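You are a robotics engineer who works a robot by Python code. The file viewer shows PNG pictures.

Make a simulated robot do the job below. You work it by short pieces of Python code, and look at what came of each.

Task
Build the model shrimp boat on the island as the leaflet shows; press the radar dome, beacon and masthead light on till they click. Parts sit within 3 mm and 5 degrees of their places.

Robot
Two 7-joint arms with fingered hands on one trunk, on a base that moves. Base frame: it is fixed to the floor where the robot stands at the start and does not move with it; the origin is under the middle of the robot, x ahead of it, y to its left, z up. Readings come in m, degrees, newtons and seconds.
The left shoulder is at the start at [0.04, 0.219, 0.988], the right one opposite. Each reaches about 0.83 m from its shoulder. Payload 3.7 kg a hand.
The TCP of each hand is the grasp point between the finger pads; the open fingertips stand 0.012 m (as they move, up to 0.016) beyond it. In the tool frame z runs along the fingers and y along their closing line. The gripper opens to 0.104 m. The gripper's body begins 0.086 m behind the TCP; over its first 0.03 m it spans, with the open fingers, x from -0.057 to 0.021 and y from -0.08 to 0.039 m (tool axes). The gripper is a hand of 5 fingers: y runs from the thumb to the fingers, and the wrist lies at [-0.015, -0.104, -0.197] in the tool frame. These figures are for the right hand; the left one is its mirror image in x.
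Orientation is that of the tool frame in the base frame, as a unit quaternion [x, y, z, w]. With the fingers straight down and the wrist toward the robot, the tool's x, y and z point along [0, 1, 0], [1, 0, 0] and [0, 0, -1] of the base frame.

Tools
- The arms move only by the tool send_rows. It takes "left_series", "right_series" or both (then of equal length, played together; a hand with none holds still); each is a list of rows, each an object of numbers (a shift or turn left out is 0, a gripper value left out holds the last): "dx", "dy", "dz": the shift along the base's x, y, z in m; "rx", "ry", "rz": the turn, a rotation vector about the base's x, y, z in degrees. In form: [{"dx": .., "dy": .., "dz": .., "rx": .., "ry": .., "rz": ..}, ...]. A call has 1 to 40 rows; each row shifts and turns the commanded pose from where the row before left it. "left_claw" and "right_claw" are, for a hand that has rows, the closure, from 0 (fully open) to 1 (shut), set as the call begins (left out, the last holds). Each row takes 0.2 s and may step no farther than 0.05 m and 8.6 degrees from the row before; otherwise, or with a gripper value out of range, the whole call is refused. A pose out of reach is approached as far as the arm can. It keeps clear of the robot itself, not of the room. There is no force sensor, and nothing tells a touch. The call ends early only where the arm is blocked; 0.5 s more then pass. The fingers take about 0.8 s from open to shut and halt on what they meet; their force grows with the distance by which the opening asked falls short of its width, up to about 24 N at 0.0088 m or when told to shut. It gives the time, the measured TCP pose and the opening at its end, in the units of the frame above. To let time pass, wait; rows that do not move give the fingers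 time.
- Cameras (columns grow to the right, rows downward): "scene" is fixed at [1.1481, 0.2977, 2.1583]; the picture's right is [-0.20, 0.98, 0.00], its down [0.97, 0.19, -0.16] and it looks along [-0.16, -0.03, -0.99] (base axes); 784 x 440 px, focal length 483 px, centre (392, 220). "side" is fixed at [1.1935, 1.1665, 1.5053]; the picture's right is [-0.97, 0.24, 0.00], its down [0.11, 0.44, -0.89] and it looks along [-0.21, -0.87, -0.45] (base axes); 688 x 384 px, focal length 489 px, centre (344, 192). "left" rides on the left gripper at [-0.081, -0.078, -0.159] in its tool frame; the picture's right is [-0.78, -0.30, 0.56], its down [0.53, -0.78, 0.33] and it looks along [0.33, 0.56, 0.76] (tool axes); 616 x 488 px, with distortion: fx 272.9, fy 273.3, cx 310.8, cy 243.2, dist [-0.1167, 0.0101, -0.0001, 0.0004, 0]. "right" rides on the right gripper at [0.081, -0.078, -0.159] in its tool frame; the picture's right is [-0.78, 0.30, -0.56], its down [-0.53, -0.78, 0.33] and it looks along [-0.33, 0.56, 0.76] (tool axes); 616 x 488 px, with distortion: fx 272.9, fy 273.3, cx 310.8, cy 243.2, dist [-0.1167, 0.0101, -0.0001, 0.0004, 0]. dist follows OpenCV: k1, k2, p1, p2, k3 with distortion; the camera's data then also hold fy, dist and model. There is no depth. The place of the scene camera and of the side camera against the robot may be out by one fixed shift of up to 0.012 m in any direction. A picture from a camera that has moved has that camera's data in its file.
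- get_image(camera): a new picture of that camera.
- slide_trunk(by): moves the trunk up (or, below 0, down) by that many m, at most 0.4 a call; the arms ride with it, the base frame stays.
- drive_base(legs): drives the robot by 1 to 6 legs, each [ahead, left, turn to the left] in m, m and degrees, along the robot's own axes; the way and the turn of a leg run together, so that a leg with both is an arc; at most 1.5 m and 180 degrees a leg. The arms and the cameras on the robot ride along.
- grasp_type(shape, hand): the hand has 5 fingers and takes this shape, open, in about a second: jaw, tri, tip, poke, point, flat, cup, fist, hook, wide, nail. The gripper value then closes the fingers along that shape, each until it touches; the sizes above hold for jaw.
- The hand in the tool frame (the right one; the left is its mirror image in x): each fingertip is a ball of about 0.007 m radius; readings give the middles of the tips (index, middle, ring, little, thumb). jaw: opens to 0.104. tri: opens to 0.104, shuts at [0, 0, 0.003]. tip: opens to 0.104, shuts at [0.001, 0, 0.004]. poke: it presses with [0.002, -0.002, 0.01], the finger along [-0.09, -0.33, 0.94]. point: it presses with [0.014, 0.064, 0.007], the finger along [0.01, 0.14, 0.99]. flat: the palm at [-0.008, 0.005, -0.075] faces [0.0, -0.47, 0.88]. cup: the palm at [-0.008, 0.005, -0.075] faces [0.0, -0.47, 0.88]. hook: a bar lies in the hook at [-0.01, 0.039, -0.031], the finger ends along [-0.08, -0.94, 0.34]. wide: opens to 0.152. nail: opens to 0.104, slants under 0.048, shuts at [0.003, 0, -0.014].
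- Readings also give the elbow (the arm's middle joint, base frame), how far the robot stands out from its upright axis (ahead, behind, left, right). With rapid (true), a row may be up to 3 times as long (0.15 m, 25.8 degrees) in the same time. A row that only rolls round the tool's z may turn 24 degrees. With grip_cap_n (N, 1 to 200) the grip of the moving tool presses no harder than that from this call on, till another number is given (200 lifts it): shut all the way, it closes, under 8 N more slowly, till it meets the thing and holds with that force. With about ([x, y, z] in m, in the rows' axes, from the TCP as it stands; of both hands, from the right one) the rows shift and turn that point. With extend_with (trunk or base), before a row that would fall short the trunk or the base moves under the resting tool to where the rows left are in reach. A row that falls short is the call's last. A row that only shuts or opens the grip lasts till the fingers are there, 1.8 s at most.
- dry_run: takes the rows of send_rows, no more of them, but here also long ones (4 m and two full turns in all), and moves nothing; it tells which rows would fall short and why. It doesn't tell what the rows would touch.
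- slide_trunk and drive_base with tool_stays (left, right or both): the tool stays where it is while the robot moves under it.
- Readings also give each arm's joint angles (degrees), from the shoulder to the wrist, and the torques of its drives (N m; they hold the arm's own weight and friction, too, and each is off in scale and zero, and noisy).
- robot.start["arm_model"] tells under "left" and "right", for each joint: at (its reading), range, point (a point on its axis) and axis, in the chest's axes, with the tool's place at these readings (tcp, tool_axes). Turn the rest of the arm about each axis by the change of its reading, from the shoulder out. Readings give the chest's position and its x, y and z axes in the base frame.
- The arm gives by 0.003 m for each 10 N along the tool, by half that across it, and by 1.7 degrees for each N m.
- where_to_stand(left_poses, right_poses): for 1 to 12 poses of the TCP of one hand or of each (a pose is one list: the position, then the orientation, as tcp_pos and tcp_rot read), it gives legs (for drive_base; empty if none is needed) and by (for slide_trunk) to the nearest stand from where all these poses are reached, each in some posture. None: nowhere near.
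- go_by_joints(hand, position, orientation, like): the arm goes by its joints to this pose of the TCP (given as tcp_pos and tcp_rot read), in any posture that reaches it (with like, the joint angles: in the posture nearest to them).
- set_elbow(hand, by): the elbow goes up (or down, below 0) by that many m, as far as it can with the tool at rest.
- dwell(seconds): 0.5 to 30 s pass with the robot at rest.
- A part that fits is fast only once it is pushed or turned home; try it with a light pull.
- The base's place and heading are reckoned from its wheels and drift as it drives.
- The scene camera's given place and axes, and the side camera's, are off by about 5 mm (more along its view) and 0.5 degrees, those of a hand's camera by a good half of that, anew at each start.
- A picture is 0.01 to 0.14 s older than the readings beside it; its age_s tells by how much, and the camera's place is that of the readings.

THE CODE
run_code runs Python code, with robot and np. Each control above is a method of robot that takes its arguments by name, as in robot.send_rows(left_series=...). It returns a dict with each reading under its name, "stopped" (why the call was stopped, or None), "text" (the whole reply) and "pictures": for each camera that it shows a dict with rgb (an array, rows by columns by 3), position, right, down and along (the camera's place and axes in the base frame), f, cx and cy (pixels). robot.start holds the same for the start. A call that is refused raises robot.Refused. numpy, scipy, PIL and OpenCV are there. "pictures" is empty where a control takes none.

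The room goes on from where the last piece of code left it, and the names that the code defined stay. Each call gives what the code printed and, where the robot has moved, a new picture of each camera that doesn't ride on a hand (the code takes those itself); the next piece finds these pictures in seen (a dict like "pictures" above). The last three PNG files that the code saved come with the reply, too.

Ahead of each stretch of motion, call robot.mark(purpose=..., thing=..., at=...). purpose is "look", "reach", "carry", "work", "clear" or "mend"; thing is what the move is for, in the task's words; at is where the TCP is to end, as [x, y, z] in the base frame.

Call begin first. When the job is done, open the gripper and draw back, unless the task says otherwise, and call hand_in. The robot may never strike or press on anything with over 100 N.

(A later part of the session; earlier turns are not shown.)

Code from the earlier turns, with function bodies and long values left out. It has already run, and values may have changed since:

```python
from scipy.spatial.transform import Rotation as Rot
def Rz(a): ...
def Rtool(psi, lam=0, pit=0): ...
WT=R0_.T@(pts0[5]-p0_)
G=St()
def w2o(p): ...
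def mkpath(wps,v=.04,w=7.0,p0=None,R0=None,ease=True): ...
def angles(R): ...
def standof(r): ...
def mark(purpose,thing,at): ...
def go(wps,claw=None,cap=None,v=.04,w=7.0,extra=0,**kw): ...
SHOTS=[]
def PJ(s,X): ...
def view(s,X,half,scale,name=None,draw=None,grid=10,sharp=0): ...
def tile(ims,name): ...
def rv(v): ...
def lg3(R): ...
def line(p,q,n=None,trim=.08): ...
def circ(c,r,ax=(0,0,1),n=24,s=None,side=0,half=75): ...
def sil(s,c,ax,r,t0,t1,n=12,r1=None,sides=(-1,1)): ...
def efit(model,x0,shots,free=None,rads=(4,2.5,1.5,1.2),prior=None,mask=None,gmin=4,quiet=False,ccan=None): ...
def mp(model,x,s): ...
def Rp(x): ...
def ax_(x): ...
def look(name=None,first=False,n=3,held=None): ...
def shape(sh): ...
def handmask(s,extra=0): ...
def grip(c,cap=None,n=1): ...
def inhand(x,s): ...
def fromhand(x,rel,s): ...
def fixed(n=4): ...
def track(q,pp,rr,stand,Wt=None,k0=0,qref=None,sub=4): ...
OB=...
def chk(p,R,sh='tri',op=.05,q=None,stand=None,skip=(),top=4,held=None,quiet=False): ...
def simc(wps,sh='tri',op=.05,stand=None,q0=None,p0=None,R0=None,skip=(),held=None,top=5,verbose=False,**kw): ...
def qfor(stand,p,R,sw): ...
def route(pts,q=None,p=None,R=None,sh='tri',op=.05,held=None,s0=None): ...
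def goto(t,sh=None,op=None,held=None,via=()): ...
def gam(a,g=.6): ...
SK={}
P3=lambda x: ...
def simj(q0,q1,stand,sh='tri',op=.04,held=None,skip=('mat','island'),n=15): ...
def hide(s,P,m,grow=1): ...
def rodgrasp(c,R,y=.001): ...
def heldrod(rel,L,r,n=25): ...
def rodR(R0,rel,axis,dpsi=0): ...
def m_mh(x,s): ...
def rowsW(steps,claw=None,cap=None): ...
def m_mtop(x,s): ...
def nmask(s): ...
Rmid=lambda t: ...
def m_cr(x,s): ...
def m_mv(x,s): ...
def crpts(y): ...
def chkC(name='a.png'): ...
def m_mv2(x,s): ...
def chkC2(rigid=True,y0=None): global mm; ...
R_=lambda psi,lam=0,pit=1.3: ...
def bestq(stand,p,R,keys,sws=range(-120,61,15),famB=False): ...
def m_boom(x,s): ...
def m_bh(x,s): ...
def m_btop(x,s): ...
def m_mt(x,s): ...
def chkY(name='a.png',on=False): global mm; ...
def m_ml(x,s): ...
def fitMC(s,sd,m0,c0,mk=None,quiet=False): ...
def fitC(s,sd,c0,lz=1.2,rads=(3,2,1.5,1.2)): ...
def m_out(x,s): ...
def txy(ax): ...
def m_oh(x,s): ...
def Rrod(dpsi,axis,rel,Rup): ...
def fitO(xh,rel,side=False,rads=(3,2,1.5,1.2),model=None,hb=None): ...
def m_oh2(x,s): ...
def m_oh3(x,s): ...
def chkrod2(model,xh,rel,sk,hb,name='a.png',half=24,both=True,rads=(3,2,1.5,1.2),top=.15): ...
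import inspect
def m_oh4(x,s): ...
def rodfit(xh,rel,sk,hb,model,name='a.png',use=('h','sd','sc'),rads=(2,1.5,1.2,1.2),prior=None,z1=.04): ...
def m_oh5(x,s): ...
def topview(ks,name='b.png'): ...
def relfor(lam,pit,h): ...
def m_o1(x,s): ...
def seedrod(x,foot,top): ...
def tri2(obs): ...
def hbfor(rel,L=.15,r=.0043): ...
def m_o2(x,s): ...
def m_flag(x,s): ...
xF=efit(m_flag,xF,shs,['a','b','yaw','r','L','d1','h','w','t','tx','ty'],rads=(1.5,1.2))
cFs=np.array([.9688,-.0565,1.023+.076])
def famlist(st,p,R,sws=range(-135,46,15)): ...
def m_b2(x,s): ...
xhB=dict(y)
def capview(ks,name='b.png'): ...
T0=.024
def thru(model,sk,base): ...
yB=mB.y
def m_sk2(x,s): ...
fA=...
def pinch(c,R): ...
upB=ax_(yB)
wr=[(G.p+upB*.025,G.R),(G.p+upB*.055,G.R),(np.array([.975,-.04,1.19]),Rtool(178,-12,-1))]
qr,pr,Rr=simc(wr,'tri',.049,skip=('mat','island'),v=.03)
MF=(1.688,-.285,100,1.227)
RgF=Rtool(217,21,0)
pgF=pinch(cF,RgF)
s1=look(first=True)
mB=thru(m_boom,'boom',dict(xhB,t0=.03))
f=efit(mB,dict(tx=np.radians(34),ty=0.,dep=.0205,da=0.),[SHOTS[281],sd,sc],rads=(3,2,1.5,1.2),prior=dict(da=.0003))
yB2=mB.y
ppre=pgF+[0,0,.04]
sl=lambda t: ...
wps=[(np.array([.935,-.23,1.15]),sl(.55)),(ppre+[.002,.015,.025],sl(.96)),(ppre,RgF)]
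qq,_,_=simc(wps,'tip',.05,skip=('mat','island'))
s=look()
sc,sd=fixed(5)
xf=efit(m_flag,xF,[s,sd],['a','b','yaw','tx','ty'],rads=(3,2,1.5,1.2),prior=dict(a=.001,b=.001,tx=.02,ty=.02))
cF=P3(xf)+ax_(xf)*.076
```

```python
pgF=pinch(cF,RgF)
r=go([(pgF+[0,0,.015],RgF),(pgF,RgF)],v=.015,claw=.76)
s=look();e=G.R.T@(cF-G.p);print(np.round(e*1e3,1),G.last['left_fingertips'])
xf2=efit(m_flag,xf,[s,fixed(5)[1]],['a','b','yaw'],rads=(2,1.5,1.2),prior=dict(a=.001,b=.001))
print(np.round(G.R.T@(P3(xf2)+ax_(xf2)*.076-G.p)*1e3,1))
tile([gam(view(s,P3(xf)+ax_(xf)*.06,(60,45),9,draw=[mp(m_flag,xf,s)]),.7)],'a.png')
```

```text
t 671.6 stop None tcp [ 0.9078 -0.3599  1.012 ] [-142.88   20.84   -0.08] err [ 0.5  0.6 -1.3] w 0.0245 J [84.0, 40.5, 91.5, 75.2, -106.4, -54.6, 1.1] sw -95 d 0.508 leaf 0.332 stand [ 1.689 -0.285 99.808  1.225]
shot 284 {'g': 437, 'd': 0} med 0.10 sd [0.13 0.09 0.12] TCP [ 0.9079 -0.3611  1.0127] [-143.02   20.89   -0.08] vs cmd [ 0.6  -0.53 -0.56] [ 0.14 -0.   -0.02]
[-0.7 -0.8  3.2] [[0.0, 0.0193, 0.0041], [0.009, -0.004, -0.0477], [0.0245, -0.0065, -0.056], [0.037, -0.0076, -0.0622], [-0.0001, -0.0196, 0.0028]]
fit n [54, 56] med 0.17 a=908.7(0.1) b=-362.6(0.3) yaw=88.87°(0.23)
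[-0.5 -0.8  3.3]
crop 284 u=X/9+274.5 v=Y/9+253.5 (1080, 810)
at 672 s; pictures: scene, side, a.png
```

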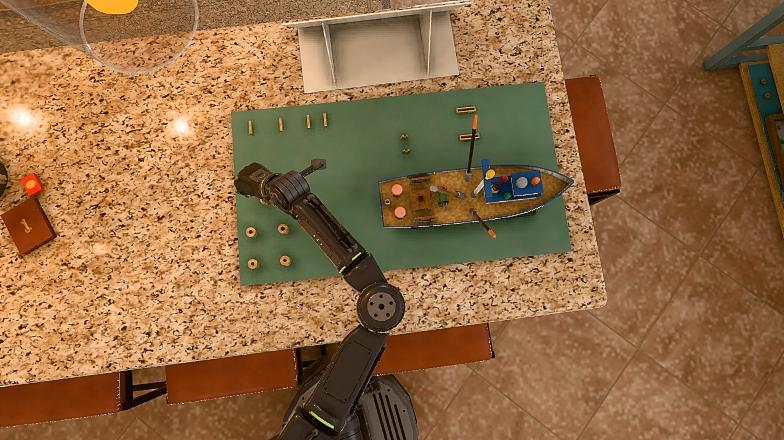

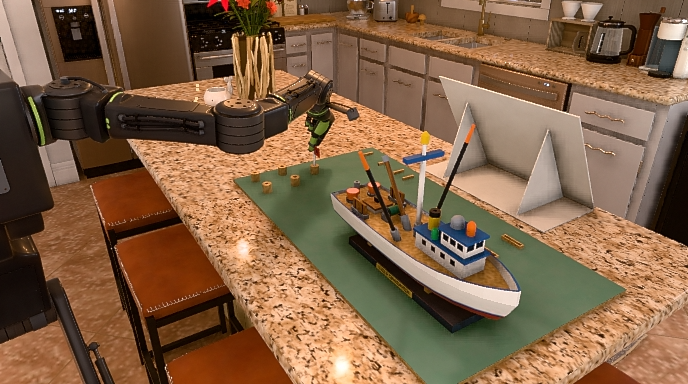

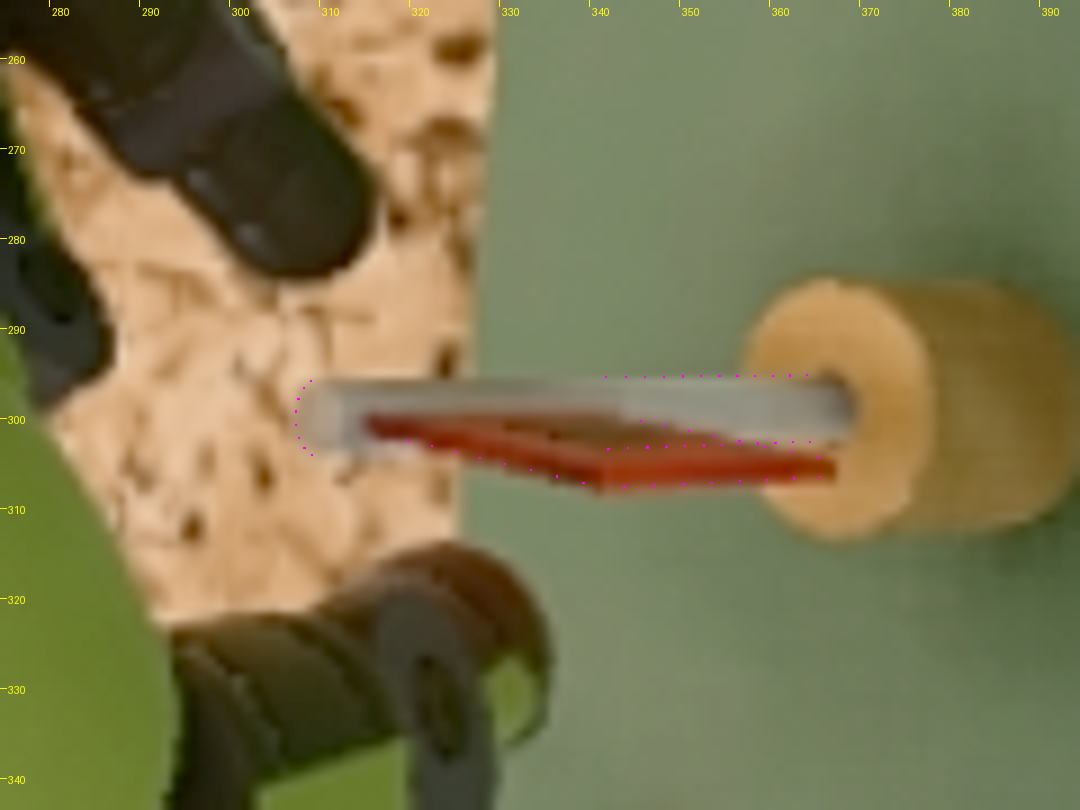

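```python
r=grip(1,4)
s=look();sd=fixed(5)[1];xf['t']=.0018
xf2=efit(m_flag,xf,[s,sd],['a','b','yaw','tx','ty'],rads=(4,3,2,1.5,1.2),prior=dict(a=.001,b=.001,tx=.03,ty=.03))
print(np.round(G.R.T@(P3(xf2)+ax_(xf2)*.076-G.p)*1e3,1))
tile([gam(view(s,P3(xf)+ax_(xf)*.06,(50,35),11,draw=[mp(m_flag,xf2,s)]),.7),gam(view(sd,P3(xf)+ax_(xf)*.06,(14,22),16,draw=[mp(m_flag,xf2,sd)]),.9)],'a.png')
```

```text
t 673.3 stop None tcp [ 0.9078 -0.3605  1.0124] [-142.91   20.84   -0.08] err [-0.2  0.5 -0.3] w 0.0009 J [84.0, 40.5, 91.5, 75.3, -106.4, -54.6, 1.1] sw -95 d 0.508 leaf 0.333 stand [ 1.689 -0.286 99.774  1.225]
tips [[-0.0011, 0.0079, 0.0052], [0.0096, -0.0029, -0.0522], [0.025, -0.0063, -0.0603], [0.036, -0.007, -0.0663], [-0.0004, -0.0092, 0.003]]
shot 285 {'g': 435, 'd': 0} med 0.08 sd [0.13 0.09 0.12] TCP [ 0.908  -0.3614  1.0131] [-143.02   20.86   -0.05] vs cmd [ 0.07 -0.34  0.36] [0.   0.04 0.01]
fit n [55, 51] med 0.18 a=909.2(0.2) b=-362.9(1.0) yaw=94.44°(0.32) tx=-1.12°(0.71) ty=-0.28°(0.21)
[-0.8 -0.6  3.6]
crop 285 u=X/11+284.5 v=Y/11+263.5 (1100, 770)
crop side* u=X/16+298.5 v=Y/16+129.5 (448, 704)
at 673 s; pictures: scene, side, a.png
```

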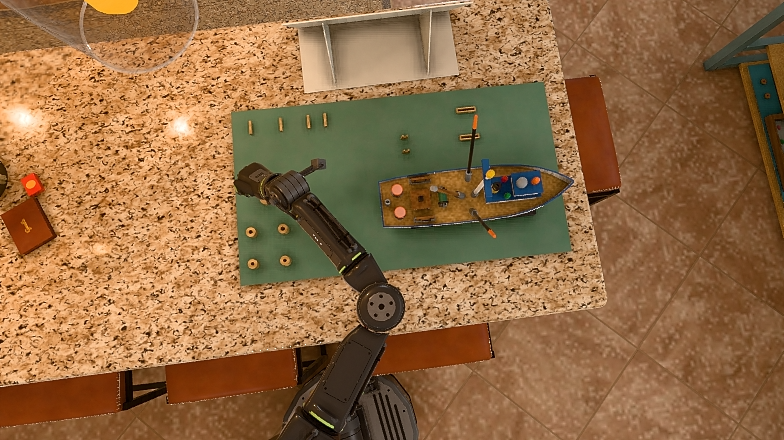

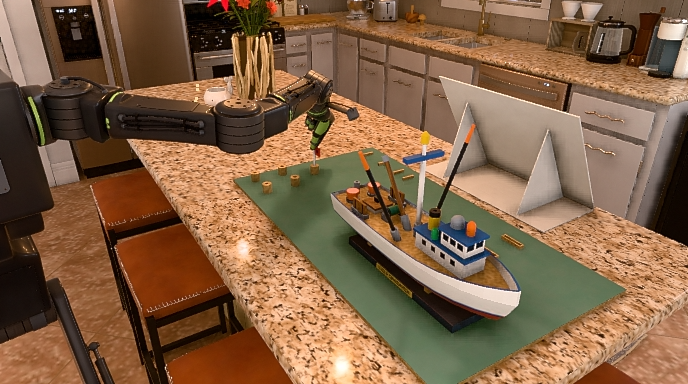

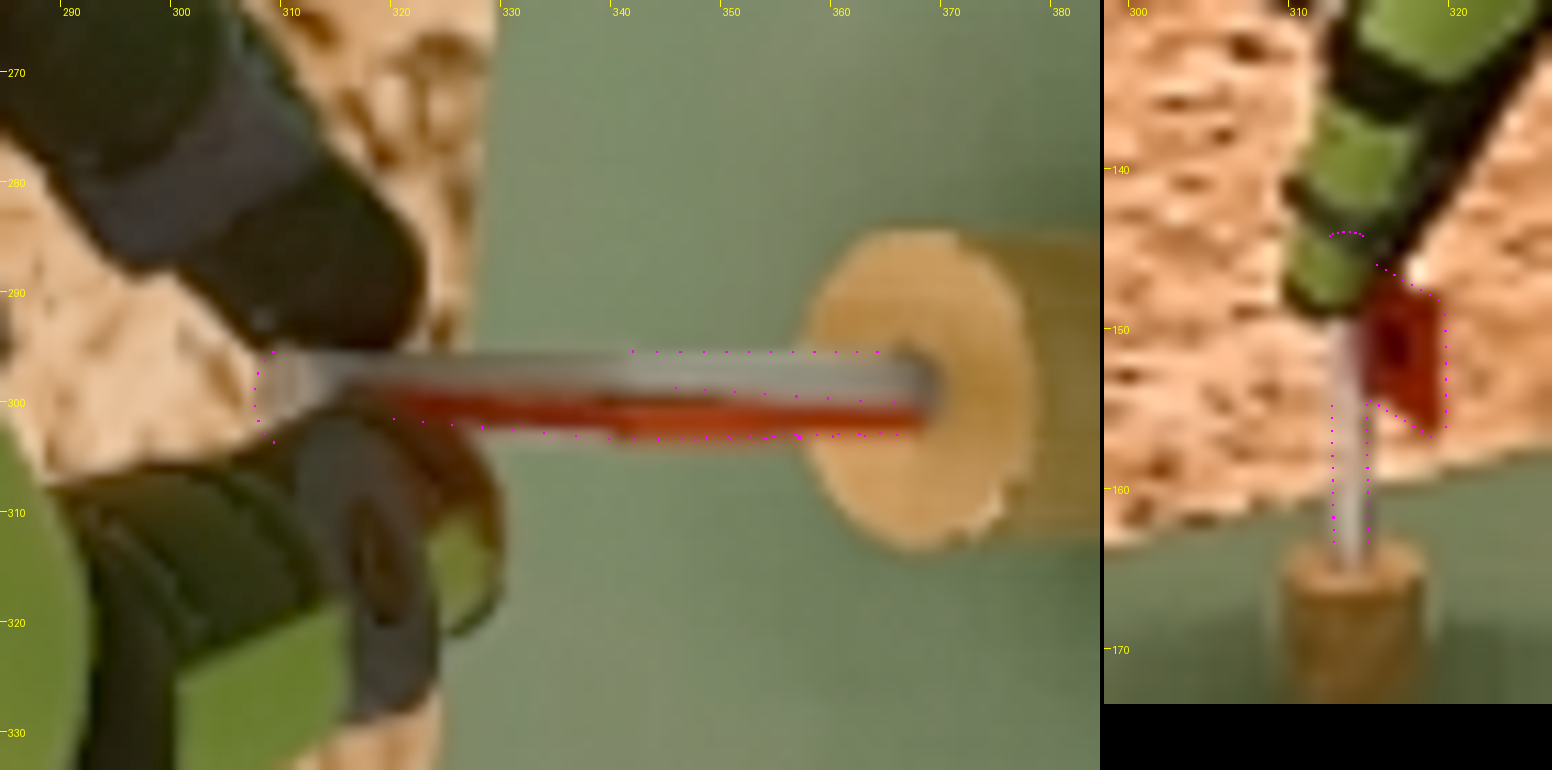

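```python
relF=inhand(xf2,s);mark('carry','flag',[.969,-.0565,1.103])
r=rowsW([[0,0,.003],[0,0,.007],[0,0,.009],[0,0,.011],[0,0,.02],[0,0,.035],[0,0,.04],[0,0,.02]])
hbF=np.vstack([hbfor(relF,.084,.0033),[relF[0]+relF[1]@[.03,0,z] for z in (.056,.082)]])
s=look(held=hbF);sc,sd=fixed(8);y0=fromhand(xf2,relF,s)
def m_f2(x,s):
    M=Rp(x);ax=M[:,2];u=M[:,0];n=M[:,1];c=P3(x);L=x['L'];sg=np.sign((s['C']-c)@n)
    z0,z1,w=L-x['d1']-x['h'],L-x['d1'],x['w'];t=x['t']/2
    P=lambda a,z,k:c+u*a+ax*z+n*k*t
    if 'dist' in s:
        out=sil(s,c,ax,x['r'],T0+.004,.068,30,sides=(FS,))+sil(s,c,ax,x['r'],T0+.003,.02,10,sides=(-FS,))+[circ(c+ax*L,x['r'],ax,12,s,-1,50)]
        if T0<=0: out+=[circ(c,x['r'],ax,24,s,1,80)]
        out+=[line(P(.012,z1,-sg),P(w-.002,z1,-sg),8,0),line(P(w,z0+.002,-sg),P(w,z1-.002,-sg),10,0),line(P(w,z0+.002,sg),P(w,z1-.002,sg),10,0)]
        return out
    su=np.sign((s['C']-P(w,z0,0))@u)
    out=sil(s,c,ax,x['r'],T0+.004,z0-.004,18)+[line(P(.008,z0,sg),P(w-.002,z0,sg),6,0),line(P(w,z0+.002,-sg*su),P(w,z1-.002,-sg*su),8,0)]
    if T0<=0: out+=[circ(c,x['r'],ax,12,s,1,50)]
    return out
T0=0;FS=1
if PJ(s,m_f2(y0,s)[0][0])[:,1].mean()>PJ(s,m_f2(y0,s)[1][0])[:,1].mean(): FS=-1
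y=efit(m_f2,y0,[s,sd],['a','b','z','tx','ty','yaw'],rads=(3,2,1.5,1.2),prior=dict(z=.002))
r_=inhand(y,s);print(r_[0],relF[0],r_[1][:,2],relF[1][:,2],r_[0]+r_[1][:,2]*.076,G.last['left_fingertips'])
tile([gam(view(s,P3(y)+ax_(y)*.05,(50,30),11,draw=[mp(m_f2,y,s)]),.7),gam(view(sd,P3(y)+ax_(y)*.05,(14,24),15,draw=[mp(m_f2,y,sd)]),.9)],'a.png')
```

```text
t 675.5 stop None tcp [ 0.9068 -0.3604  1.1575] [-142.93   20.84   -0.08] err [-1.2  1.  -0.6] w 0.0009 J [99.0, 42.7, 69.9, 70.5, -111.2, -68.4, -3.3] sw -98 d 0.521 leaf 0.365 stand [ 1.689 -0.286 99.753  1.23 ]
shot 286 {'g': 551, 'd': 0} med 0.08 sd [0.19 0.14 0.16] TCP [ 0.9073 -0.3609  1.1586] [-142.97   20.91   -0.15] vs cmd [-0.67  0.45  0.48] [ 0.02 -0.11  0.05]
fit n [79, 47] med 0.29 a=909.4(0.1) b=-361.4(0.4) z=1079.1(0.5) tx=-0.72°(0.42) ty=-1.51°(0.16) yaw=92.92°(0.36)
[-0.0269 -0.0012  0.0748] [-0.0265  0.      0.0751] [ 0.3326  0.0108 -0.943 ] [ 0.3387 -0.0087 -0.9409] [-0.0016 -0.0003  0.0032] [[-0.0007, 0.007, 0.0048], [0.0088, -0.0034, -0.0557], [0.0245, -0.0056, -0.0622], [0.0366, -0.0072, -0.0676], [-0.0004, -0.0092, 0.003]]
crop 286 u=X/11+294.5 v=Y/11+268.5 (1100, 660)
crop side* u=X/15+297.5 v=Y/15+79.5 (420, 720)
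at 676 s; pictures: scene, side, a.png
```

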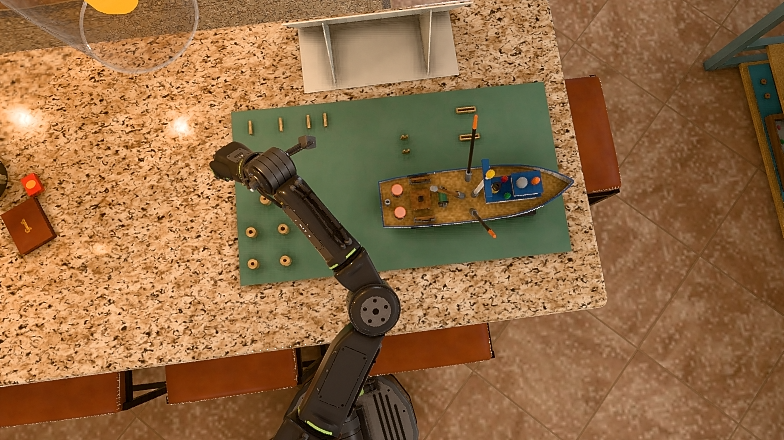

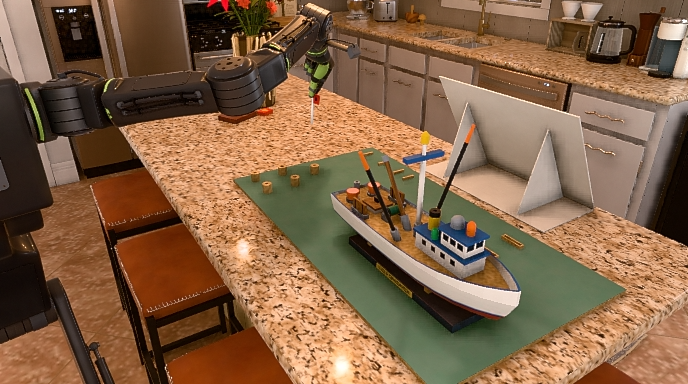

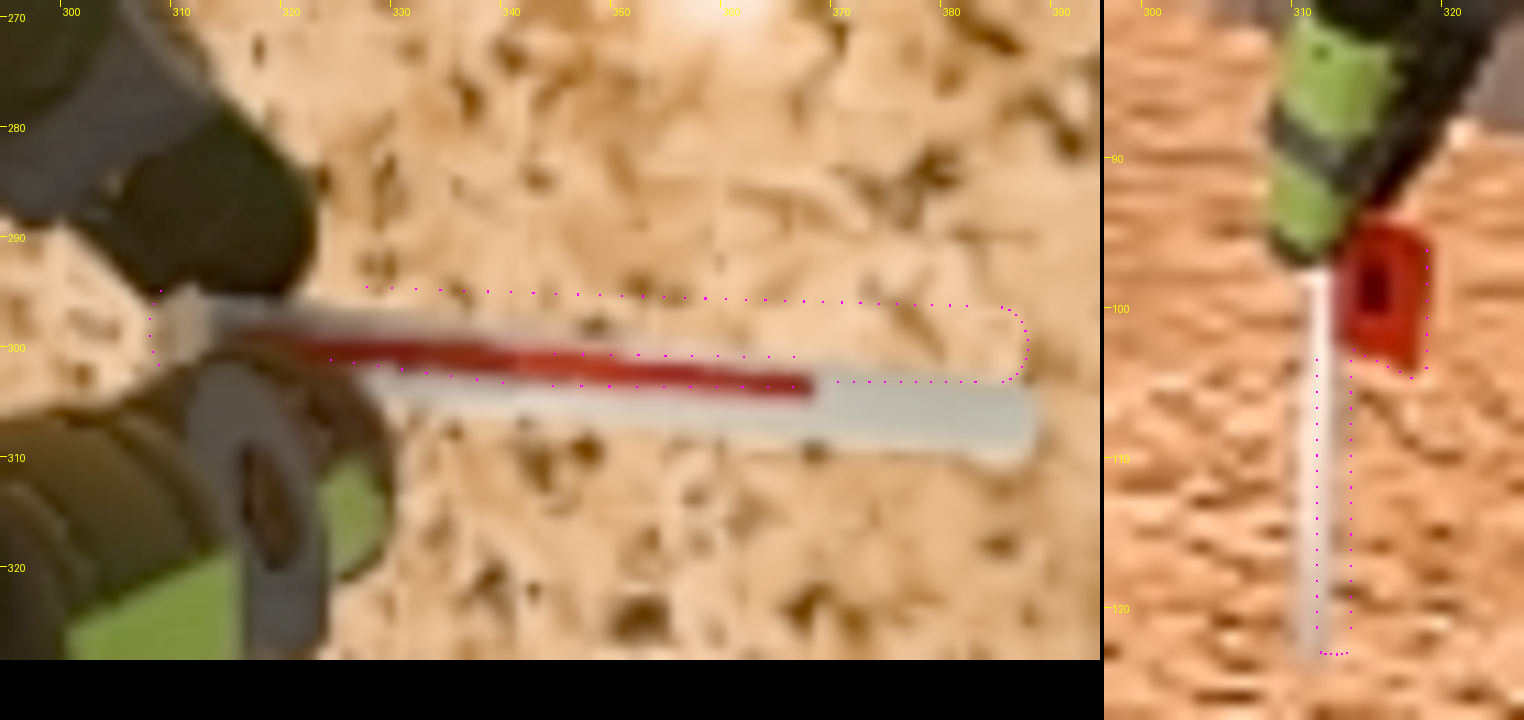

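```python
def m_f3(x,s):
    M=Rp(x);ax=M[:,2];u=M[:,0];n=M[:,1];c=P3(x);L=x['L'];sg=np.sign((s['C']-c)@n)
    z0,z1,w=L-x['d1']-x['h'],L-x['d1'],x['w'];t=x['t']/2
    P=lambda a,z,k:c+u*a+ax*z+n*k*t
    if 'dist' in s:
        out=sil(s,c,ax,x['r'],T0+.004,.058,28)+[circ(c+ax*L,x['r'],ax,12,s,-1,50)]
        if T0<=0: out+=[circ(c,x['r'],ax,24,s,1,80)]
        out+=[line(P(w,z0+.002,-1),P(w,z1-.002,-1),10,0),line(P(w,z0+.002,1),P(w,z1-.002,1),10,0),line(P(w,z0,-.5),P(w,z0,.5),4,0)]
        return out
    su=np.sign((s['C']-P(w,z0,0))@u)
    out=sil(s,c,ax,x['r'],T0+.004,z0-.004,18)+[line(P(.008,z0,sg),P(w-.002,z0,sg),6,0),line(P(w,z0+.002,-sg*su),P(w,z1-.002,-sg*su),8,0)]
    if T0<=0: out+=[circ(c,x['r'],ax,12,s,1,50)]
    return out
ft=P3(y0)+G.R@[0,-.0075,0];gp=P3(y0)+ax_(y0)*.076
x=seedrod(y0,ft,gp);x['yaw']=np.radians(99)
y=efit(m_f3,x,[s,sd],['a','b','z','tx','ty','yaw'],rads=(2,1.5,1.2,1),prior=dict(z=.001))
r_=inhand(y,s);print(r_[0],r_[1][:,2],r_[0]+r_[1][:,2]*.076,r_[1][:,0])
tile([gam(view(s,P3(y)+ax_(y)*.05,(50,30),11,draw=[mp(m_f3,y,s)]),.7),gam(view(sd,P3(y)+ax_(y)*.05,(14,24),15,draw=[mp(m_f3,y,sd)]),.9)],'a.png')
Rt=Rz(-90).as_matrix();Rn=Rt@r_[1].T;pS=P3(SK['flag']);pn=pS+[0,0,.009]-Rn@r_[0];print(angles(Rn),pn)
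stF=standof(G.last)
for dz in (.03,0,-.03): print(famlist(stF,pn+[0,0,dz],Rn,range(-45,16,10)))
```

```text
fit n [86, 55] med 0.24 a=915.4(0.2) b=-358.0(0.3) z=1078.0(0.4) tx=2.75°(0.30) ty=-5.21°(0.22) yaw=98.58°(0.37)
[-0.0264 -0.008   0.0762] [ 0.3398  0.0986 -0.9353] [-0.0005 -0.0005  0.0051] [-0.8099 -0.4749 -0.3443]
crop 286 u=X/11+295.5 v=Y/11+271.5 (1100, 660)
crop side* u=X/15+296.5 v=Y/15+80.5 (420, 720)
[28.5  19.97  5.66] [ 0.9694 -0.0576  1.134 ]
[(-45, -2, array([ 125.,   54.,  103.,   27.,  -96., -117., -145.]), 0.603), (-35, 1, array([ 128.,   54.,  110.,   27., -105., -114., -145.]), 0.603), (-25, 3, array([ 132.,   55.,  117.,   27., -115., -112., -144.]), 0.603), (-15, 5, array([ 135.,   56.,  124.,   27., -124., -110., -142.]), 0.603), (-5, 7, array([ 138.,   58.,  131.,   27., -133., -108., -141.]), 0.603), (5, 8, array([ 141.,   59.,  138.,   27., -142., -107., -139.]), 0.603), (15, 1, array([ 144.,   61.,  146.,   27., -151., -105., -137.]), 0.603)]
[(-45, 1, array([ 122.,   53.,  106.,   31.,  -97., -114., -150.]), 0.598), (-35, 3, array([ 126.,   54.,  113.,   31., -107., -112., -149.]), 0.598), (-25, 6, array([ 130.,   55.,  119.,   31., -116., -109., -148.]), 0.598), (-15, 8, array([ 134.,   56.,  126.,   31., -125., -107., -147.]), 0.598), (-5, 11, array([ 137.,   58.,  132.,   31., -134., -104., -145.]), 0.598), (5, 8, array([ 141.,   60.,  139.,   31., -143., -103., -143.]), 0.598), (15, 2, array([ 144.,   62.,  145.,   31., -152., -101., -140.]), 0.598)]
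[(-45, 3, array([ 118.,   53.,  110.,   34.,  -98., -112., -153.]), 0.595), (-35, 6, array([ 123.,   54.,  116.,   34., -107., -109., -153.]), 0.595), (-25, 9, array([ 127.,   55.,  122.,   34., -117., -106., -151.]), 0.595), (-15, 12, array([ 131.,   57.,  128.,   34., -126., -103., -150.]), 0.595), (-5, 13, array([ 135.,   59.,  134.,   34., -135., -101., -148.]), 0.595), (5, 7, array([ 139.,   61.,  140.,   34., -144.,  -99., -145.]), 0.595), (15, 0, array([ 143.,   63.,  147.,   34., -153.,  -98., -143.]), 0.595)]
at 676 s; pictures: a.png
```

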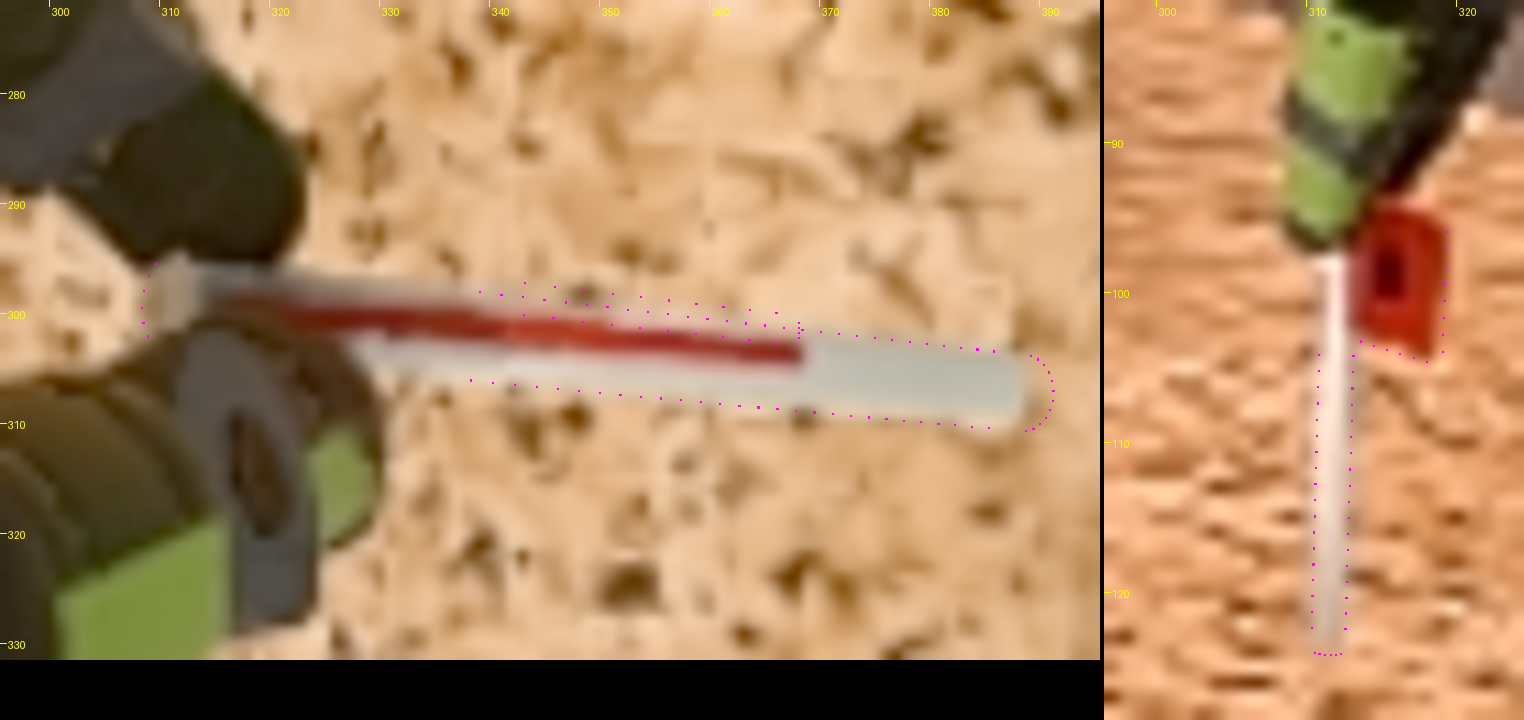

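```python
x=dict(y);x['yaw']=np.radians(95.3);ft=P3(y)+(P3(y)-s['C'])*0+G.R@np.array([.0018,.001,-.0003]);x2_=seedrod(x,ft,P3(y)+ax_(y)*.076);x2_['yaw']=x['yaw']
y=efit(m_f3,x2_,[s,sd],['a','b','z','tx','ty','yaw'],rads=(1.2,1,1),prior=dict(z=.001))
r_=inhand(y,s);print(r_[0],r_[1][:,2],r_[0]+r_[1][:,2]*.076,r_[1][:,0])
tile([gam(view(s,P3(y)+ax_(y)*.05,(50,30),11,draw=[mp(m_f3,y,s)]),.7),gam(view(sd,P3(y)+ax_(y)*.05,(14,24),15,draw=[mp(m_f3,y,sd)]),.9)],'a.png')
Rn=Rt@r_[1].T;pn=pS+[0,0,.009]-Rn@r_[0];print(angles(Rn),pn,'wrist',pn+Rn@WT)
for (a,b) in ((1.689,-.286),(1.683,-.284),(1.70,-.2),(1.70,-.12)):
  for th in (90,96,102,110):
    for zs in (1.23,1.29):
        l=famlist((a,b,th,zs),pn,Rn,range(-55,26,10))
        if l: print(a,b,th,zs,max(l,key=lambda x:x[1]))
print(G.last['text'][-900:])
```

```text
fit n [90, 55] med 0.19 a=915.2(0.1) b=-359.7(0.3) z=1079.2(0.4) tx=0.46°(0.18) ty=-5.05°(0.19) yaw=95.45°(0.35)
[-0.0248 -0.0068  0.0755] [ 0.3121  0.0725 -0.9473] [-0.0011 -0.0013  0.0035] [-0.7964 -0.5237 -0.3025]
crop 286 u=X/11+294.5 v=Y/11+271.5 (1100, 660)
crop side* u=X/15+297.5 v=Y/15+79.5 (420, 720)
[31.67 18.24  4.16] [ 0.9697 -0.0561  1.1327] wrist [ 0.8942 -0.1585  1.3167]
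1.689 -0.286 90 1.23 (-15, 11, array([ 154.,   61.,  103.,   38., -128., -104., -149.]), 0.59)
1.689 -0.286 90 1.29 (-15, 16, array([ 149.,   64.,  108.,   42., -129.,  -99., -154.]), 0.584)
1.689 -0.286 96 1.23 (5, 16, array([ 152.,   60.,  127.,   38., -145.,  -99., -142.]), 0.591)
1.689 -0.286 96 1.29 (-5, 20, array([ 142.,   61.,  126.,   41., -137.,  -95., -150.]), 0.585)
1.689 -0.286 102 1.23 (-15, 12, array([ 132.,   52.,  128.,   34., -126., -103., -144.]), 0.595)
1.689 -0.286 102 1.29 (-25, 15, array([ 122.,   52.,  127.,   38., -117., -100., -151.]), 0.589)
1.689 -0.286 110 1.23 (-25, 9, array([ 117.,   46.,  134.,   23., -115., -106., -138.]), 0.606)
1.689 -0.286 110 1.29 (-35, 12, array([ 110.,   44.,  130.,   30., -106., -103., -146.]), 0.6)
1.683 -0.284 90 1.23 (-15, 12, array([ 155.,   59.,  102.,   42., -128., -103., -151.]), 0.583)
1.683 -0.284 90 1.29 (-15, 16, array([ 150.,   62.,  107.,   46., -129.,  -97., -156.]), 0.578)
1.683 -0.284 96 1.23 (-5, 16, array([ 149.,   56.,  120.,   42., -136.,  -99., -146.]), 0.584)
1.683 -0.284 96 1.29 (-5, 21, array([ 144.,   60.,  124.,   45., -137.,  -93., -151.]), 0.579)
1.683 -0.284 102 1.23 (-5, 14, array([ 138.,   53.,  133.,   39., -135.,  -99., -144.]), 0.589)
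1.683 -0.284 102 1.29 (-25, 16, array([ 124.,   51.,  125.,   43., -118.,  -99., -153.]), 0.583)
1.683 -0.284 110 1.23 (-25, 10, array([ 120.,   43.,  132.,   30., -115., -105., -141.]), 0.599)
1.683 -0.284 110 1.29 (-35, 13, array([ 112.,   42.,  128.,   35., -107., -102., -149.]), 0.594)
1.7 -0.2 90 1.23 (-25, 2, array([ 162.,   65.,   82.,   35., -122., -113., -157.]), 0.594)
1.7 -0.2 90 1.29 (-25, 8, array([ 157.,   69.,   88.,   39., -123., -107., -162.]), 0.588)
1.7 -0.2 96 1.23 (-5, 9, array([ 160.,   62.,  107.,   37., -139., -106., -151.]), 0.591)
1.7 -0.2 96 1.29 (-5, 14, array([ 156.,   66.,  110.,   41., -140., -100., -156.]), 0.586)
1.7 -0.2 102 1.23 (5, 12, array([ 152.,   61.,  127.,   36., -147., -103., -147.]), 0.592)
1.7 -0.2 102 1.29 (-5, 16, array([ 141.,   62.,  127.,   40., -139.,  -99., -154.]), 0.587)
1.7 -0.2 110 1.23 (-15, 8, array([ 128.,   52.,  132.,   31., -128., -107., -147.]), 0.599)
1.7 -0.2 110 1.29 (-25, 11, array([ 119.,   51.,  130.,   36., -119., -104., -154.]), 0.593)
1.7 -0.12 90 1.23 (-35, -6, array([ 176.,   70.,   57.,   31., -117., -120., -164.]), 0.599)
1.7 -0.12 90 1.29 (-35, -1, array([ 171.,   73.,   62.,   35., -118., -114., -169.]), 0.593)
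1.7 -0.12 96 1.23 (-15, 2, array([ 168.,   65.,   86.,   35., -134., -113., -160.]), 0.594)
1.7 -0.12 96 1.29 (-25, 5, array([ 156.,   69.,   89.,   39., -127., -109., -167.]), 0.588)
1.7 -0.12 102 1.23 (-5, 6, array([ 159.,   62.,  108.,   37., -142., -109., -156.]), 0.591)
1.7 -0.12 102 1.29 (-5, 11, array([ 155.,   66.,  111.,   41., -143., -103., -161.]), 0.586)
1.7 -0.12 110 1.23 (5, 9, array([ 146.,   59.,  133.,   35., -149., -106., -150.]), 0.594)
1.7 -0.12 110 1.29 (-5, 13, array([ 137.,   60.,  132.,   39., -141., -102., -158.]), 0.588)
-68.4, -3.3]
left_joint torques: [7.67, -1.96, -7.12, 0.61, -0.38, 0.84, -0.05]
left_elbow: [1.1459, 0.231, 1.2711]
right_tcp_pos: [1.5412, 0.628, 1.2548]
right_tcp_rot: [-0.195, 0.942, 0.186, -0.199]
right_gripper_width: 0.1039
right_shape: jaw
right_fingertips: [[0.006, 0.0578, 0.0034], [-0.0106, 0.0592, 0.0043], [-0.0278, 0.0592, 0.0], [-0.0427, 0.0569, -0.0189], [-0.0004, -0.059, 0.0017]]
right_joint angles: [129.2, 45.4, -95.8, 135.5, -119.9, 77.6, -72.8]
right_joint torques: [10.15, -2.24, 4.45, -4.29, -1.09, -0.03, -0.14]
right_elbow: [1.9503, 0.593, 1.3781]
left joints allow a turn about the tool's z of: [100.0, -60.0]
trunk travel left (down, up): [-0.466, 0.006]
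robot x, y, heading: [1.6626, 0.2016, 116.2]
stands out: [0.501, 0.291, 0.84, 0.494]
chest position: [1.6597, 0.2006, 1.2301]
chest axes: [[-0.4428, 0.8966, -0.0016], [-0.8966, -0.4428, -0.0019], [-0.0024, 0.0007, 1.0]]
at 676 s; pictures: a.png
```

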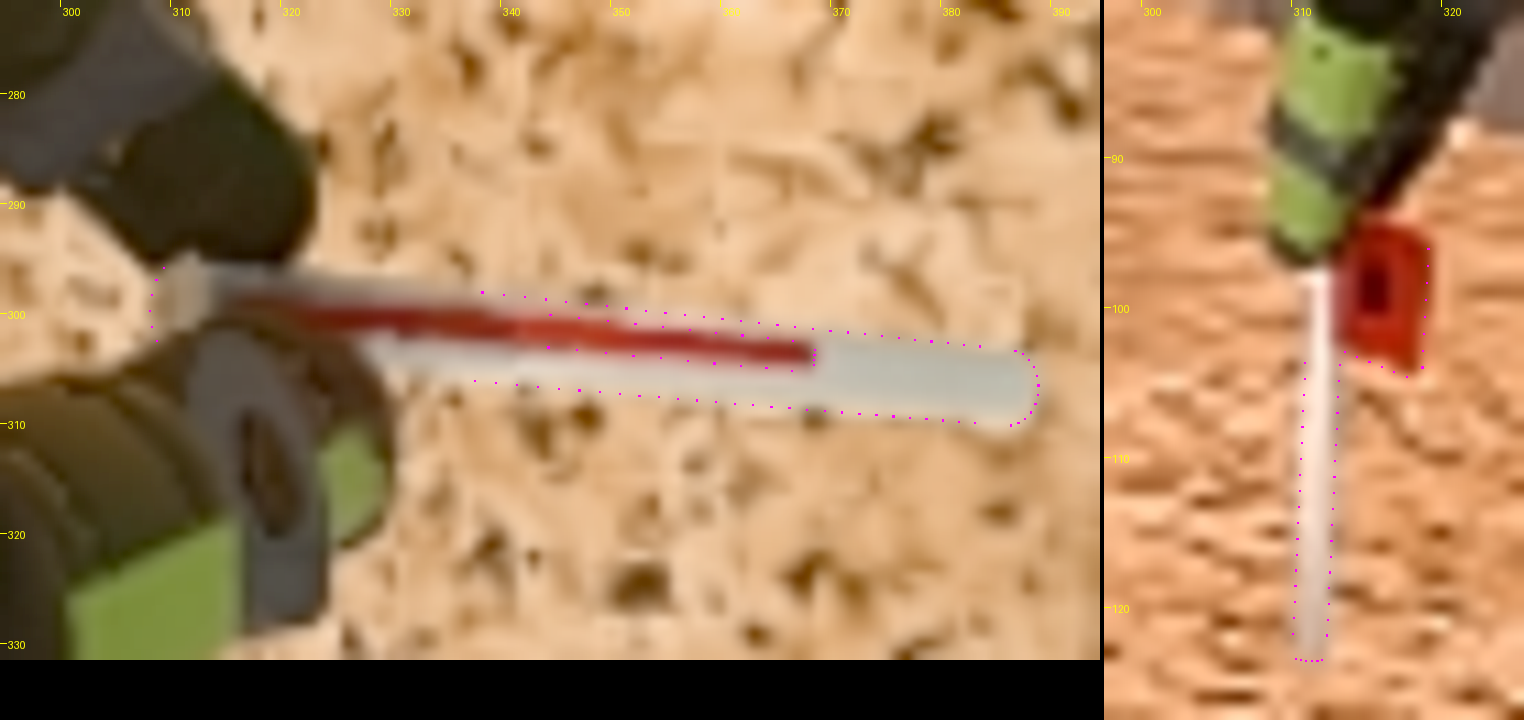

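```python
relF=r_;xhF=dict(y);hbF=np.vstack([hbfor(relF,.084,.0033),[relF[0]+relF[1]@[.03,0,z] for z in (.056,.082)]])
def flagpose(dyaw,h,lean=0,dirn=(1,0)):
    R=Rz(-90+dyaw).as_matrix()@relF[1].T;p=pS+[0,0,h]-R@relF[0]
    if lean:
        c=pS+[0,0,h+.076];K=rv(np.radians(lean)*np.array([-dirn[1],dirn[0],0]));p=c+K@(p-c);R=K@R
    return p,R
def posel(p,R): return [float(v) for v in w2o(p)]+[float(v) for v in Rot.from_matrix(Rz(G.yaw).as_matrix()@R).as_quat()]
for dyaw,h,lean in ((0,.009,0),(0,-.021,0),(0,-.021,3),(0,-.021,5),(5,.009,0),(10,.009,0),(15,.009,0),(20,.009,0),(25,.009,0)):
    p,R=flagpose(dyaw,h,lean);l=famlist(stF,p,R,range(-55,26,10));w=robot.where_to_stand(left_poses=[posel(p,R)])
    print(dyaw,h,lean,angles(R),max(l,key=lambda x:x[1]),w.get('legs'),w.get('by'))
```

```text
0 0.009 0 [31.67 18.24  4.16] (-5, 15, array([ 140.,   56.,  130.,   36., -135., -100., -143.]), 0.593) None None
0 -0.021 0 [31.67 18.24  4.16] (-15, 15, array([ 133.,   55.,  126.,   39., -127., -100., -148.]), 0.589) None None
0 -0.021 3 [31.6  19.81  1.6 ] (-15, 19, array([ 136.,   52.,  124.,   45., -128.,  -96., -152.]), 0.58) [] 0.0
0 -0.021 5 [31.58 20.86 -0.1 ] (-5, 19, array([ 143.,   52.,  128.,   48., -137.,  -90., -151.]), 0.573) [] 0.0
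5 0.009 0 [36.67 18.24  4.16] (-5, 20, array([ 144.,   53.,  127.,   43., -134.,  -95., -142.]), 0.582) None None
10 0.009 0 [41.67 18.24  4.16] (-5, 23, array([ 147.,   51.,  124.,   49., -133.,  -90., -141.]), 0.572) [] 0.0
15 0.009 0 [46.67 18.24  4.16] (-15, 26, array([ 144.,   47.,  117.,   54., -123.,  -89., -142.]), 0.561) [] 0.0
20 0.009 0 [51.67 18.24  4.16] (-25, 26, array([ 140.,   43.,  111.,   59., -112.,  -89., -143.]), 0.551) [] 0.0
25 0.009 0 [56.67 18.24  4.16] (-25, 29, array([ 141.,   41.,  110.,   64., -111.,  -85., -142.]), 0.54) [] 0.0
at 676 s; pictures: scene, side
```

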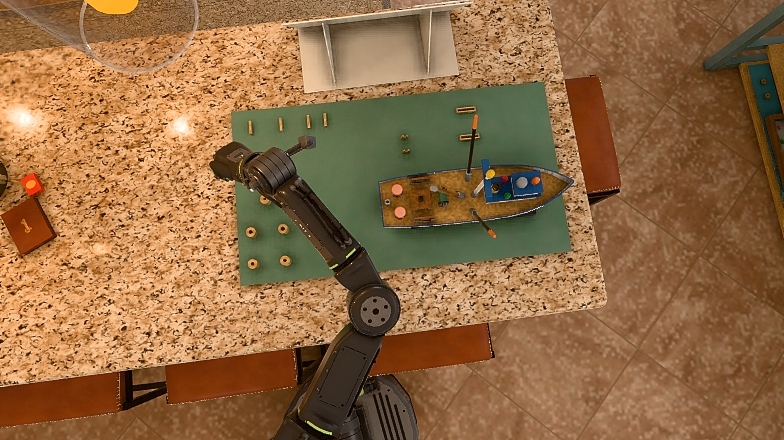

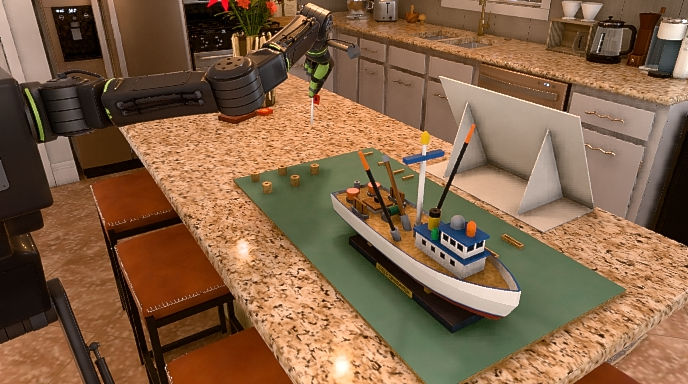

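```python
for k in ('flag','cloth'): OB.pop(k,None)
heldF=np.vstack([heldrod(relF,.084,.003,12),[np.r_[relF[0]+relF[1]@[a,0,z],.002] for a in (.015,.029) for z in (.057,.081)]])
pA,RA=flagpose(18,.030)
for sw in (-20,-30,-40):
    qA=qfor(stF,pA,RA,sw);print(sw,np.round(qA));simj(G.last['left_joint angles'],qA,stF,'tip',.001,held=heldF,n=25)
p9,R9=flagpose(18,.009);chk(p9,R9,'tip',.001,held=heldF,skip=('mat',));chk(*flagpose(0,-.021,6),'tip',.04,skip=('mat',))
Rm=lambda t:Rz(-t).as_matrix()@G.R
tot=(angles(G.R)[0]%360)-angles(RA)[0];print(tot)
wps=[(G.p+(pA-G.p)*t+np.array([-.05,0,.01])*np.sin(np.pi*t),rv(lg3(RA@Rm(tot).T)*t)@Rm(tot*t)) for t in (.25,.5,.75,1)]
simc(wps,'tip',.001,skip=('mat','island'),held=heldF,verbose=True)
rows,_,_=mkpath(wps);print(robot.dry_run(left_series=rows)['text'][:500])
```

```text
-20 [ 144.   44.  112.   56. -118.  -91. -140.]
path [[0.91, -0.36, 1.16], [0.93, -0.32, 1.11], [0.95, -0.26, 1.09], [0.96, -0.19, 1.09], [0.96, -0.12, 1.11]] zmin 1.085 | fs/held@1.0 23 hull/held@0.9 35 bkS/held@1.0 40 bkP/held@1.0 41
-30 [ 138.   42.  107.   56. -109.  -95. -142.]
path [[0.91, -0.36, 1.16], [0.93, -0.31, 1.12], [0.95, -0.25, 1.09], [0.96, -0.19, 1.09], [0.96, -0.12, 1.12]] zmin 1.091 | fs/held@1.0 24 hull/held@0.9 37 bkS/held@1.0 40 bkP/held@1.0 41
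-40 [ 132.   41.  102.   56. -101. -100. -144.]
path [[0.91, -0.36, 1.16], [0.93, -0.31, 1.12], [0.95, -0.25, 1.1], [0.95, -0.19, 1.1], [0.96, -0.12, 1.12]] zmin 1.097 | fs/held@1.0 24 hull/held@0.9 38 bkS/held@1.0 40 bkP/held@1.0 41
fs/held 9.0 bkP/held 25.1 bkS/held 25.1 hull/held 29.5
bkS/index 49.9 fs/index 51.6 bkP/thumb 56.6 boomcap/little 60.6
167.36
0 [ 0.905 -0.355  1.159] [ 100.   42.   71.   70. -110.  -67.   -6.] -97
1 [ 0.9   -0.342  1.16 ] [ 101.   40.   71.   72. -108.  -64.  -13.] -94
2 [ 0.896 -0.329  1.162] [ 103.   38.   73.   74. -105.  -61.  -21.] -91
3 [ 0.892 -0.316  1.163] [ 105.   37.   74.   76. -103.  -59.  -29.] -88
4 [ 0.889 -0.304  1.164] [ 108.   35.   75.   78. -100.  -57.  -38.] -85
5 [ 0.888 -0.291  1.164] [110.  34.  76.  79. -97. -56. -46.] -81
6 [ 0.888 -0.278  1.165] [113.  33.  77.  81. -95. -55. -55.] -78
7 [ 0.888 -0.266  1.165] [116.  32.  79.  82. -92. -55. -64.] -74
8 [ 0.888 -0.253  1.165] [118.  31.  80.  82. -90. -56. -72.] -71
9 [ 0.888 -0.24   1.166] [121.  31.  81.  82. -88. -57. -80.] -68
10 [ 0.888 -0.227  1.166] [123.  31.  82.  82. -87. -59. -87.] -65
11 [ 0.888 -0.215  1.166] [125.  31.  83.  81. -86. -62. -93.] -62
12 [ 0.889 -0.202  1.166] [127.  32.  84.  79. -86. -64. -99.] -60
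13 [ 0.892 -0.189  1.166] [ 128.   33.   85.   78.  -86.  -67. -104.] -57
14 [ 0.896 -0.177  1.165] [ 130.   33.   86.   77.  -86.  -70. -109.] -55
15 [ 0.902 -0.164  1.164] [ 131.   34.   87.   76.  -87.  -73. -114.] -53
16 [ 0.909 -0.151  1.163] [ 132.   34.   88.   75.  -88.  -76. -119.] -51
17 [ 0.915 -0.138  1.162] [ 133.   35.   89.   73.  -89.  -80. -123.] -50
18 [ 0.922 -0.126  1.162] [ 133.   36.   91.   71.  -90.  -83. -126.] -48
19 [ 0.929 -0.113  1.16 ] [ 133.   37.   92.   68.  -92.  -86. -130.] -47
20 [ 0.937 -0.1    1.159] [ 133.   38.   94.   66.  -93.  -90. -133.] -46
21 [ 0.946 -0.088  1.158] [ 133.   39.   96.   63.  -95.  -93. -136.] -44
22 [ 0.955 -0.075  1.156] [ 132.   40.   98.   60.  -96.  -96. -139.] -43
23 [ 0.964 -0.062  1.155] [ 131.   40.  100.   57.  -98.  -99. -142.] -43
24 [ 0.97  -0.056  1.154] [ 131.   41.  101.   55.  -98. -101. -144.] -42
rows 25 margin [37. 54. 46. 53. 54. 14. 28.] dmax 0.559 end q [ 131.   41.  101.   55.  -98. -101. -144.] sw -42 | fs/held@24 30.0 bkP/held@24 39.9 bkS/held@24 39.9 hull/held@23 49.1 rP/held@24 54.8
every row is in reach
left fingertips at the last pose, as now bent (base frame): [[0.91, 0.226, 1.148], [0.913, 0.209, 1.208], [0.899, 0.211, 1.219], [0.89, 0.213, 1.228], [0.903, 0.212, 1.149]]
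at 676 s; pictures: scene, side
```

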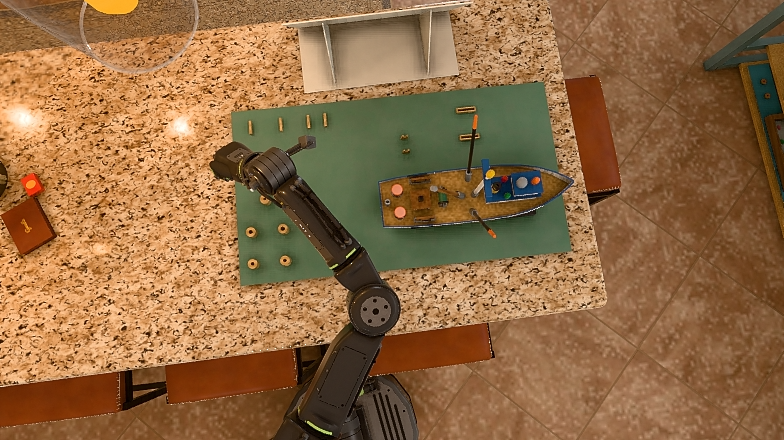

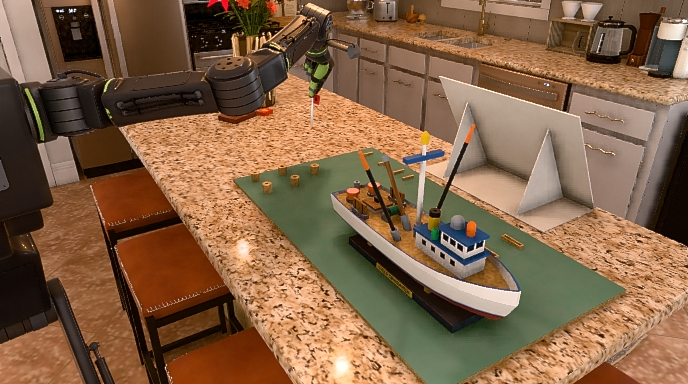

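```python
wps2=wps[:-1]+[(pA+[-.003,-.004,0],rv([0,0,np.radians(2)])@RA),(p9+[0,0,.007],R9),(p9,R9)]
r=go(wps2,v=.03,w=7.5)
def flagfit(xh,rel,use=('h','sd','sc'),rads=(2,1.5,1.2,1),prior=None,name='a.png'):
    s=look(held=hbF);sc,sd=fixed(8);y0=fromhand(xh,rel,s)
    shs=[q for k,q in (('h',s),('sd',sd),('sc',sc)) if k in use]
    y=efit(m_f3,y0,shs,['a','b','z','tx','ty','yaw'],rads=rads,prior=prior or dict(a=.003,b=.003,z=.0007,tx=.05,ty=.05,yaw=.1))
    RP_=np.array([P3(y)+Rp(y)@[.0033*np.cos(t),.0033*np.sin(t),z] for t in np.arange(8)*np.pi/4 for z in (max(0,T0-.002),.08)])
    f=efit(m_sk2,SK['flag'],[s],['a','b'],rads=(1.5,1.2),mask={s['id']:hide(s,RP_,handmask(s))},prior=dict(a=.001,b=.001))
    print('in hand',np.round(inhand(y,s)[0]*1e3,1),'was',np.round(rel[0]*1e3,1))
    for nm,k in (('rigid',y0),('fit  ',y)): print(nm,'foot vs socket: map',np.round((P3(k)-pS)*1e3,2),'seen',np.round((P3(k)-P3(f))*1e3,2),'tilt',np.round(np.degrees(ax_(k))[:2],2),'yaw %.1f'%np.degrees(k['yaw']))
    a_=gam(view(s,P3(y)+ax_(y)*.03,(52,36),10,draw=[mp(m_f3,y,s),mp(m_sk2,SK['flag'],s)]),.8)
    b_=gam(view(sd,pS+[0,0,.025],(13,28),13,draw=[mp(m_f3,y,sd),mp(m_sk2,SK['flag'],sd)]),.9)
    c_=gam(view(sc,pS+[0,0,.03],(16,28),9,draw=[mp(m_f3,y,sc),mp(m_sk2,SK['flag'],sc)]),.9)
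    tile([a_,b_,c_],name);return y,s,sd,sc
T0=0
y,s,sd,sc=flagfit(xhF,relF,use=('h','sd'))
```

```text
t 680.8 stop None tcp [ 0.9703 -0.0564  1.1309] [49.45 18.13  4.41] err [ 0.7 -0.6 -1.8] w 0.0009 J [129.1, 40.3, 101.5, 57.7, -97.2, -100.6, -146.1] sw -44 d 0.554 leaf 0.328 stand [ 1.689 -0.286 99.752  1.223]
shot 287 {'g': 496, 'd': 7} med 0.11 sd [0.1  0.11 0.14] TCP [ 0.968  -0.0534  1.1319] [49.42 18.17  4.36] vs cmd [-1.58  2.34 -0.82] [ 0.11 -0.18 -0.26]
fit n [98, 53] med 0.16 a=966.8(0.1) b=-54.3(0.2) z=1052.0(0.3) tx=-0.24°(0.20) ty=0.61°(0.17) yaw=-73.08°(0.34)
fit n [53] med 0.12 a=968.6(0.1) b=-56.2(0.1)
in hand [-24.5  -7.5  75.7] was [-24.8  -6.8  75.5]
rigid foot vs socket: map [-1.33  2.5   8.18] seen [-1.17  2.18  8.18] tilt [-0.18 -0.11] yaw -72.3
fit   foot vs socket: map [-2.02  2.18  8.  ] seen [-1.86  1.85  8.  ] tilt [0.61 0.24] yaw -73.1
crop 287 u=X/10+310.5 v=Y/10+267.5 (1040, 720)
crop side* u=X/13+342.5 v=Y/13+142.5 (338, 728)
crop scene* u=X/9+369.5 v=Y/9+169.5 (288, 504)
at 681 s; pictures: scene, side, a.png
```

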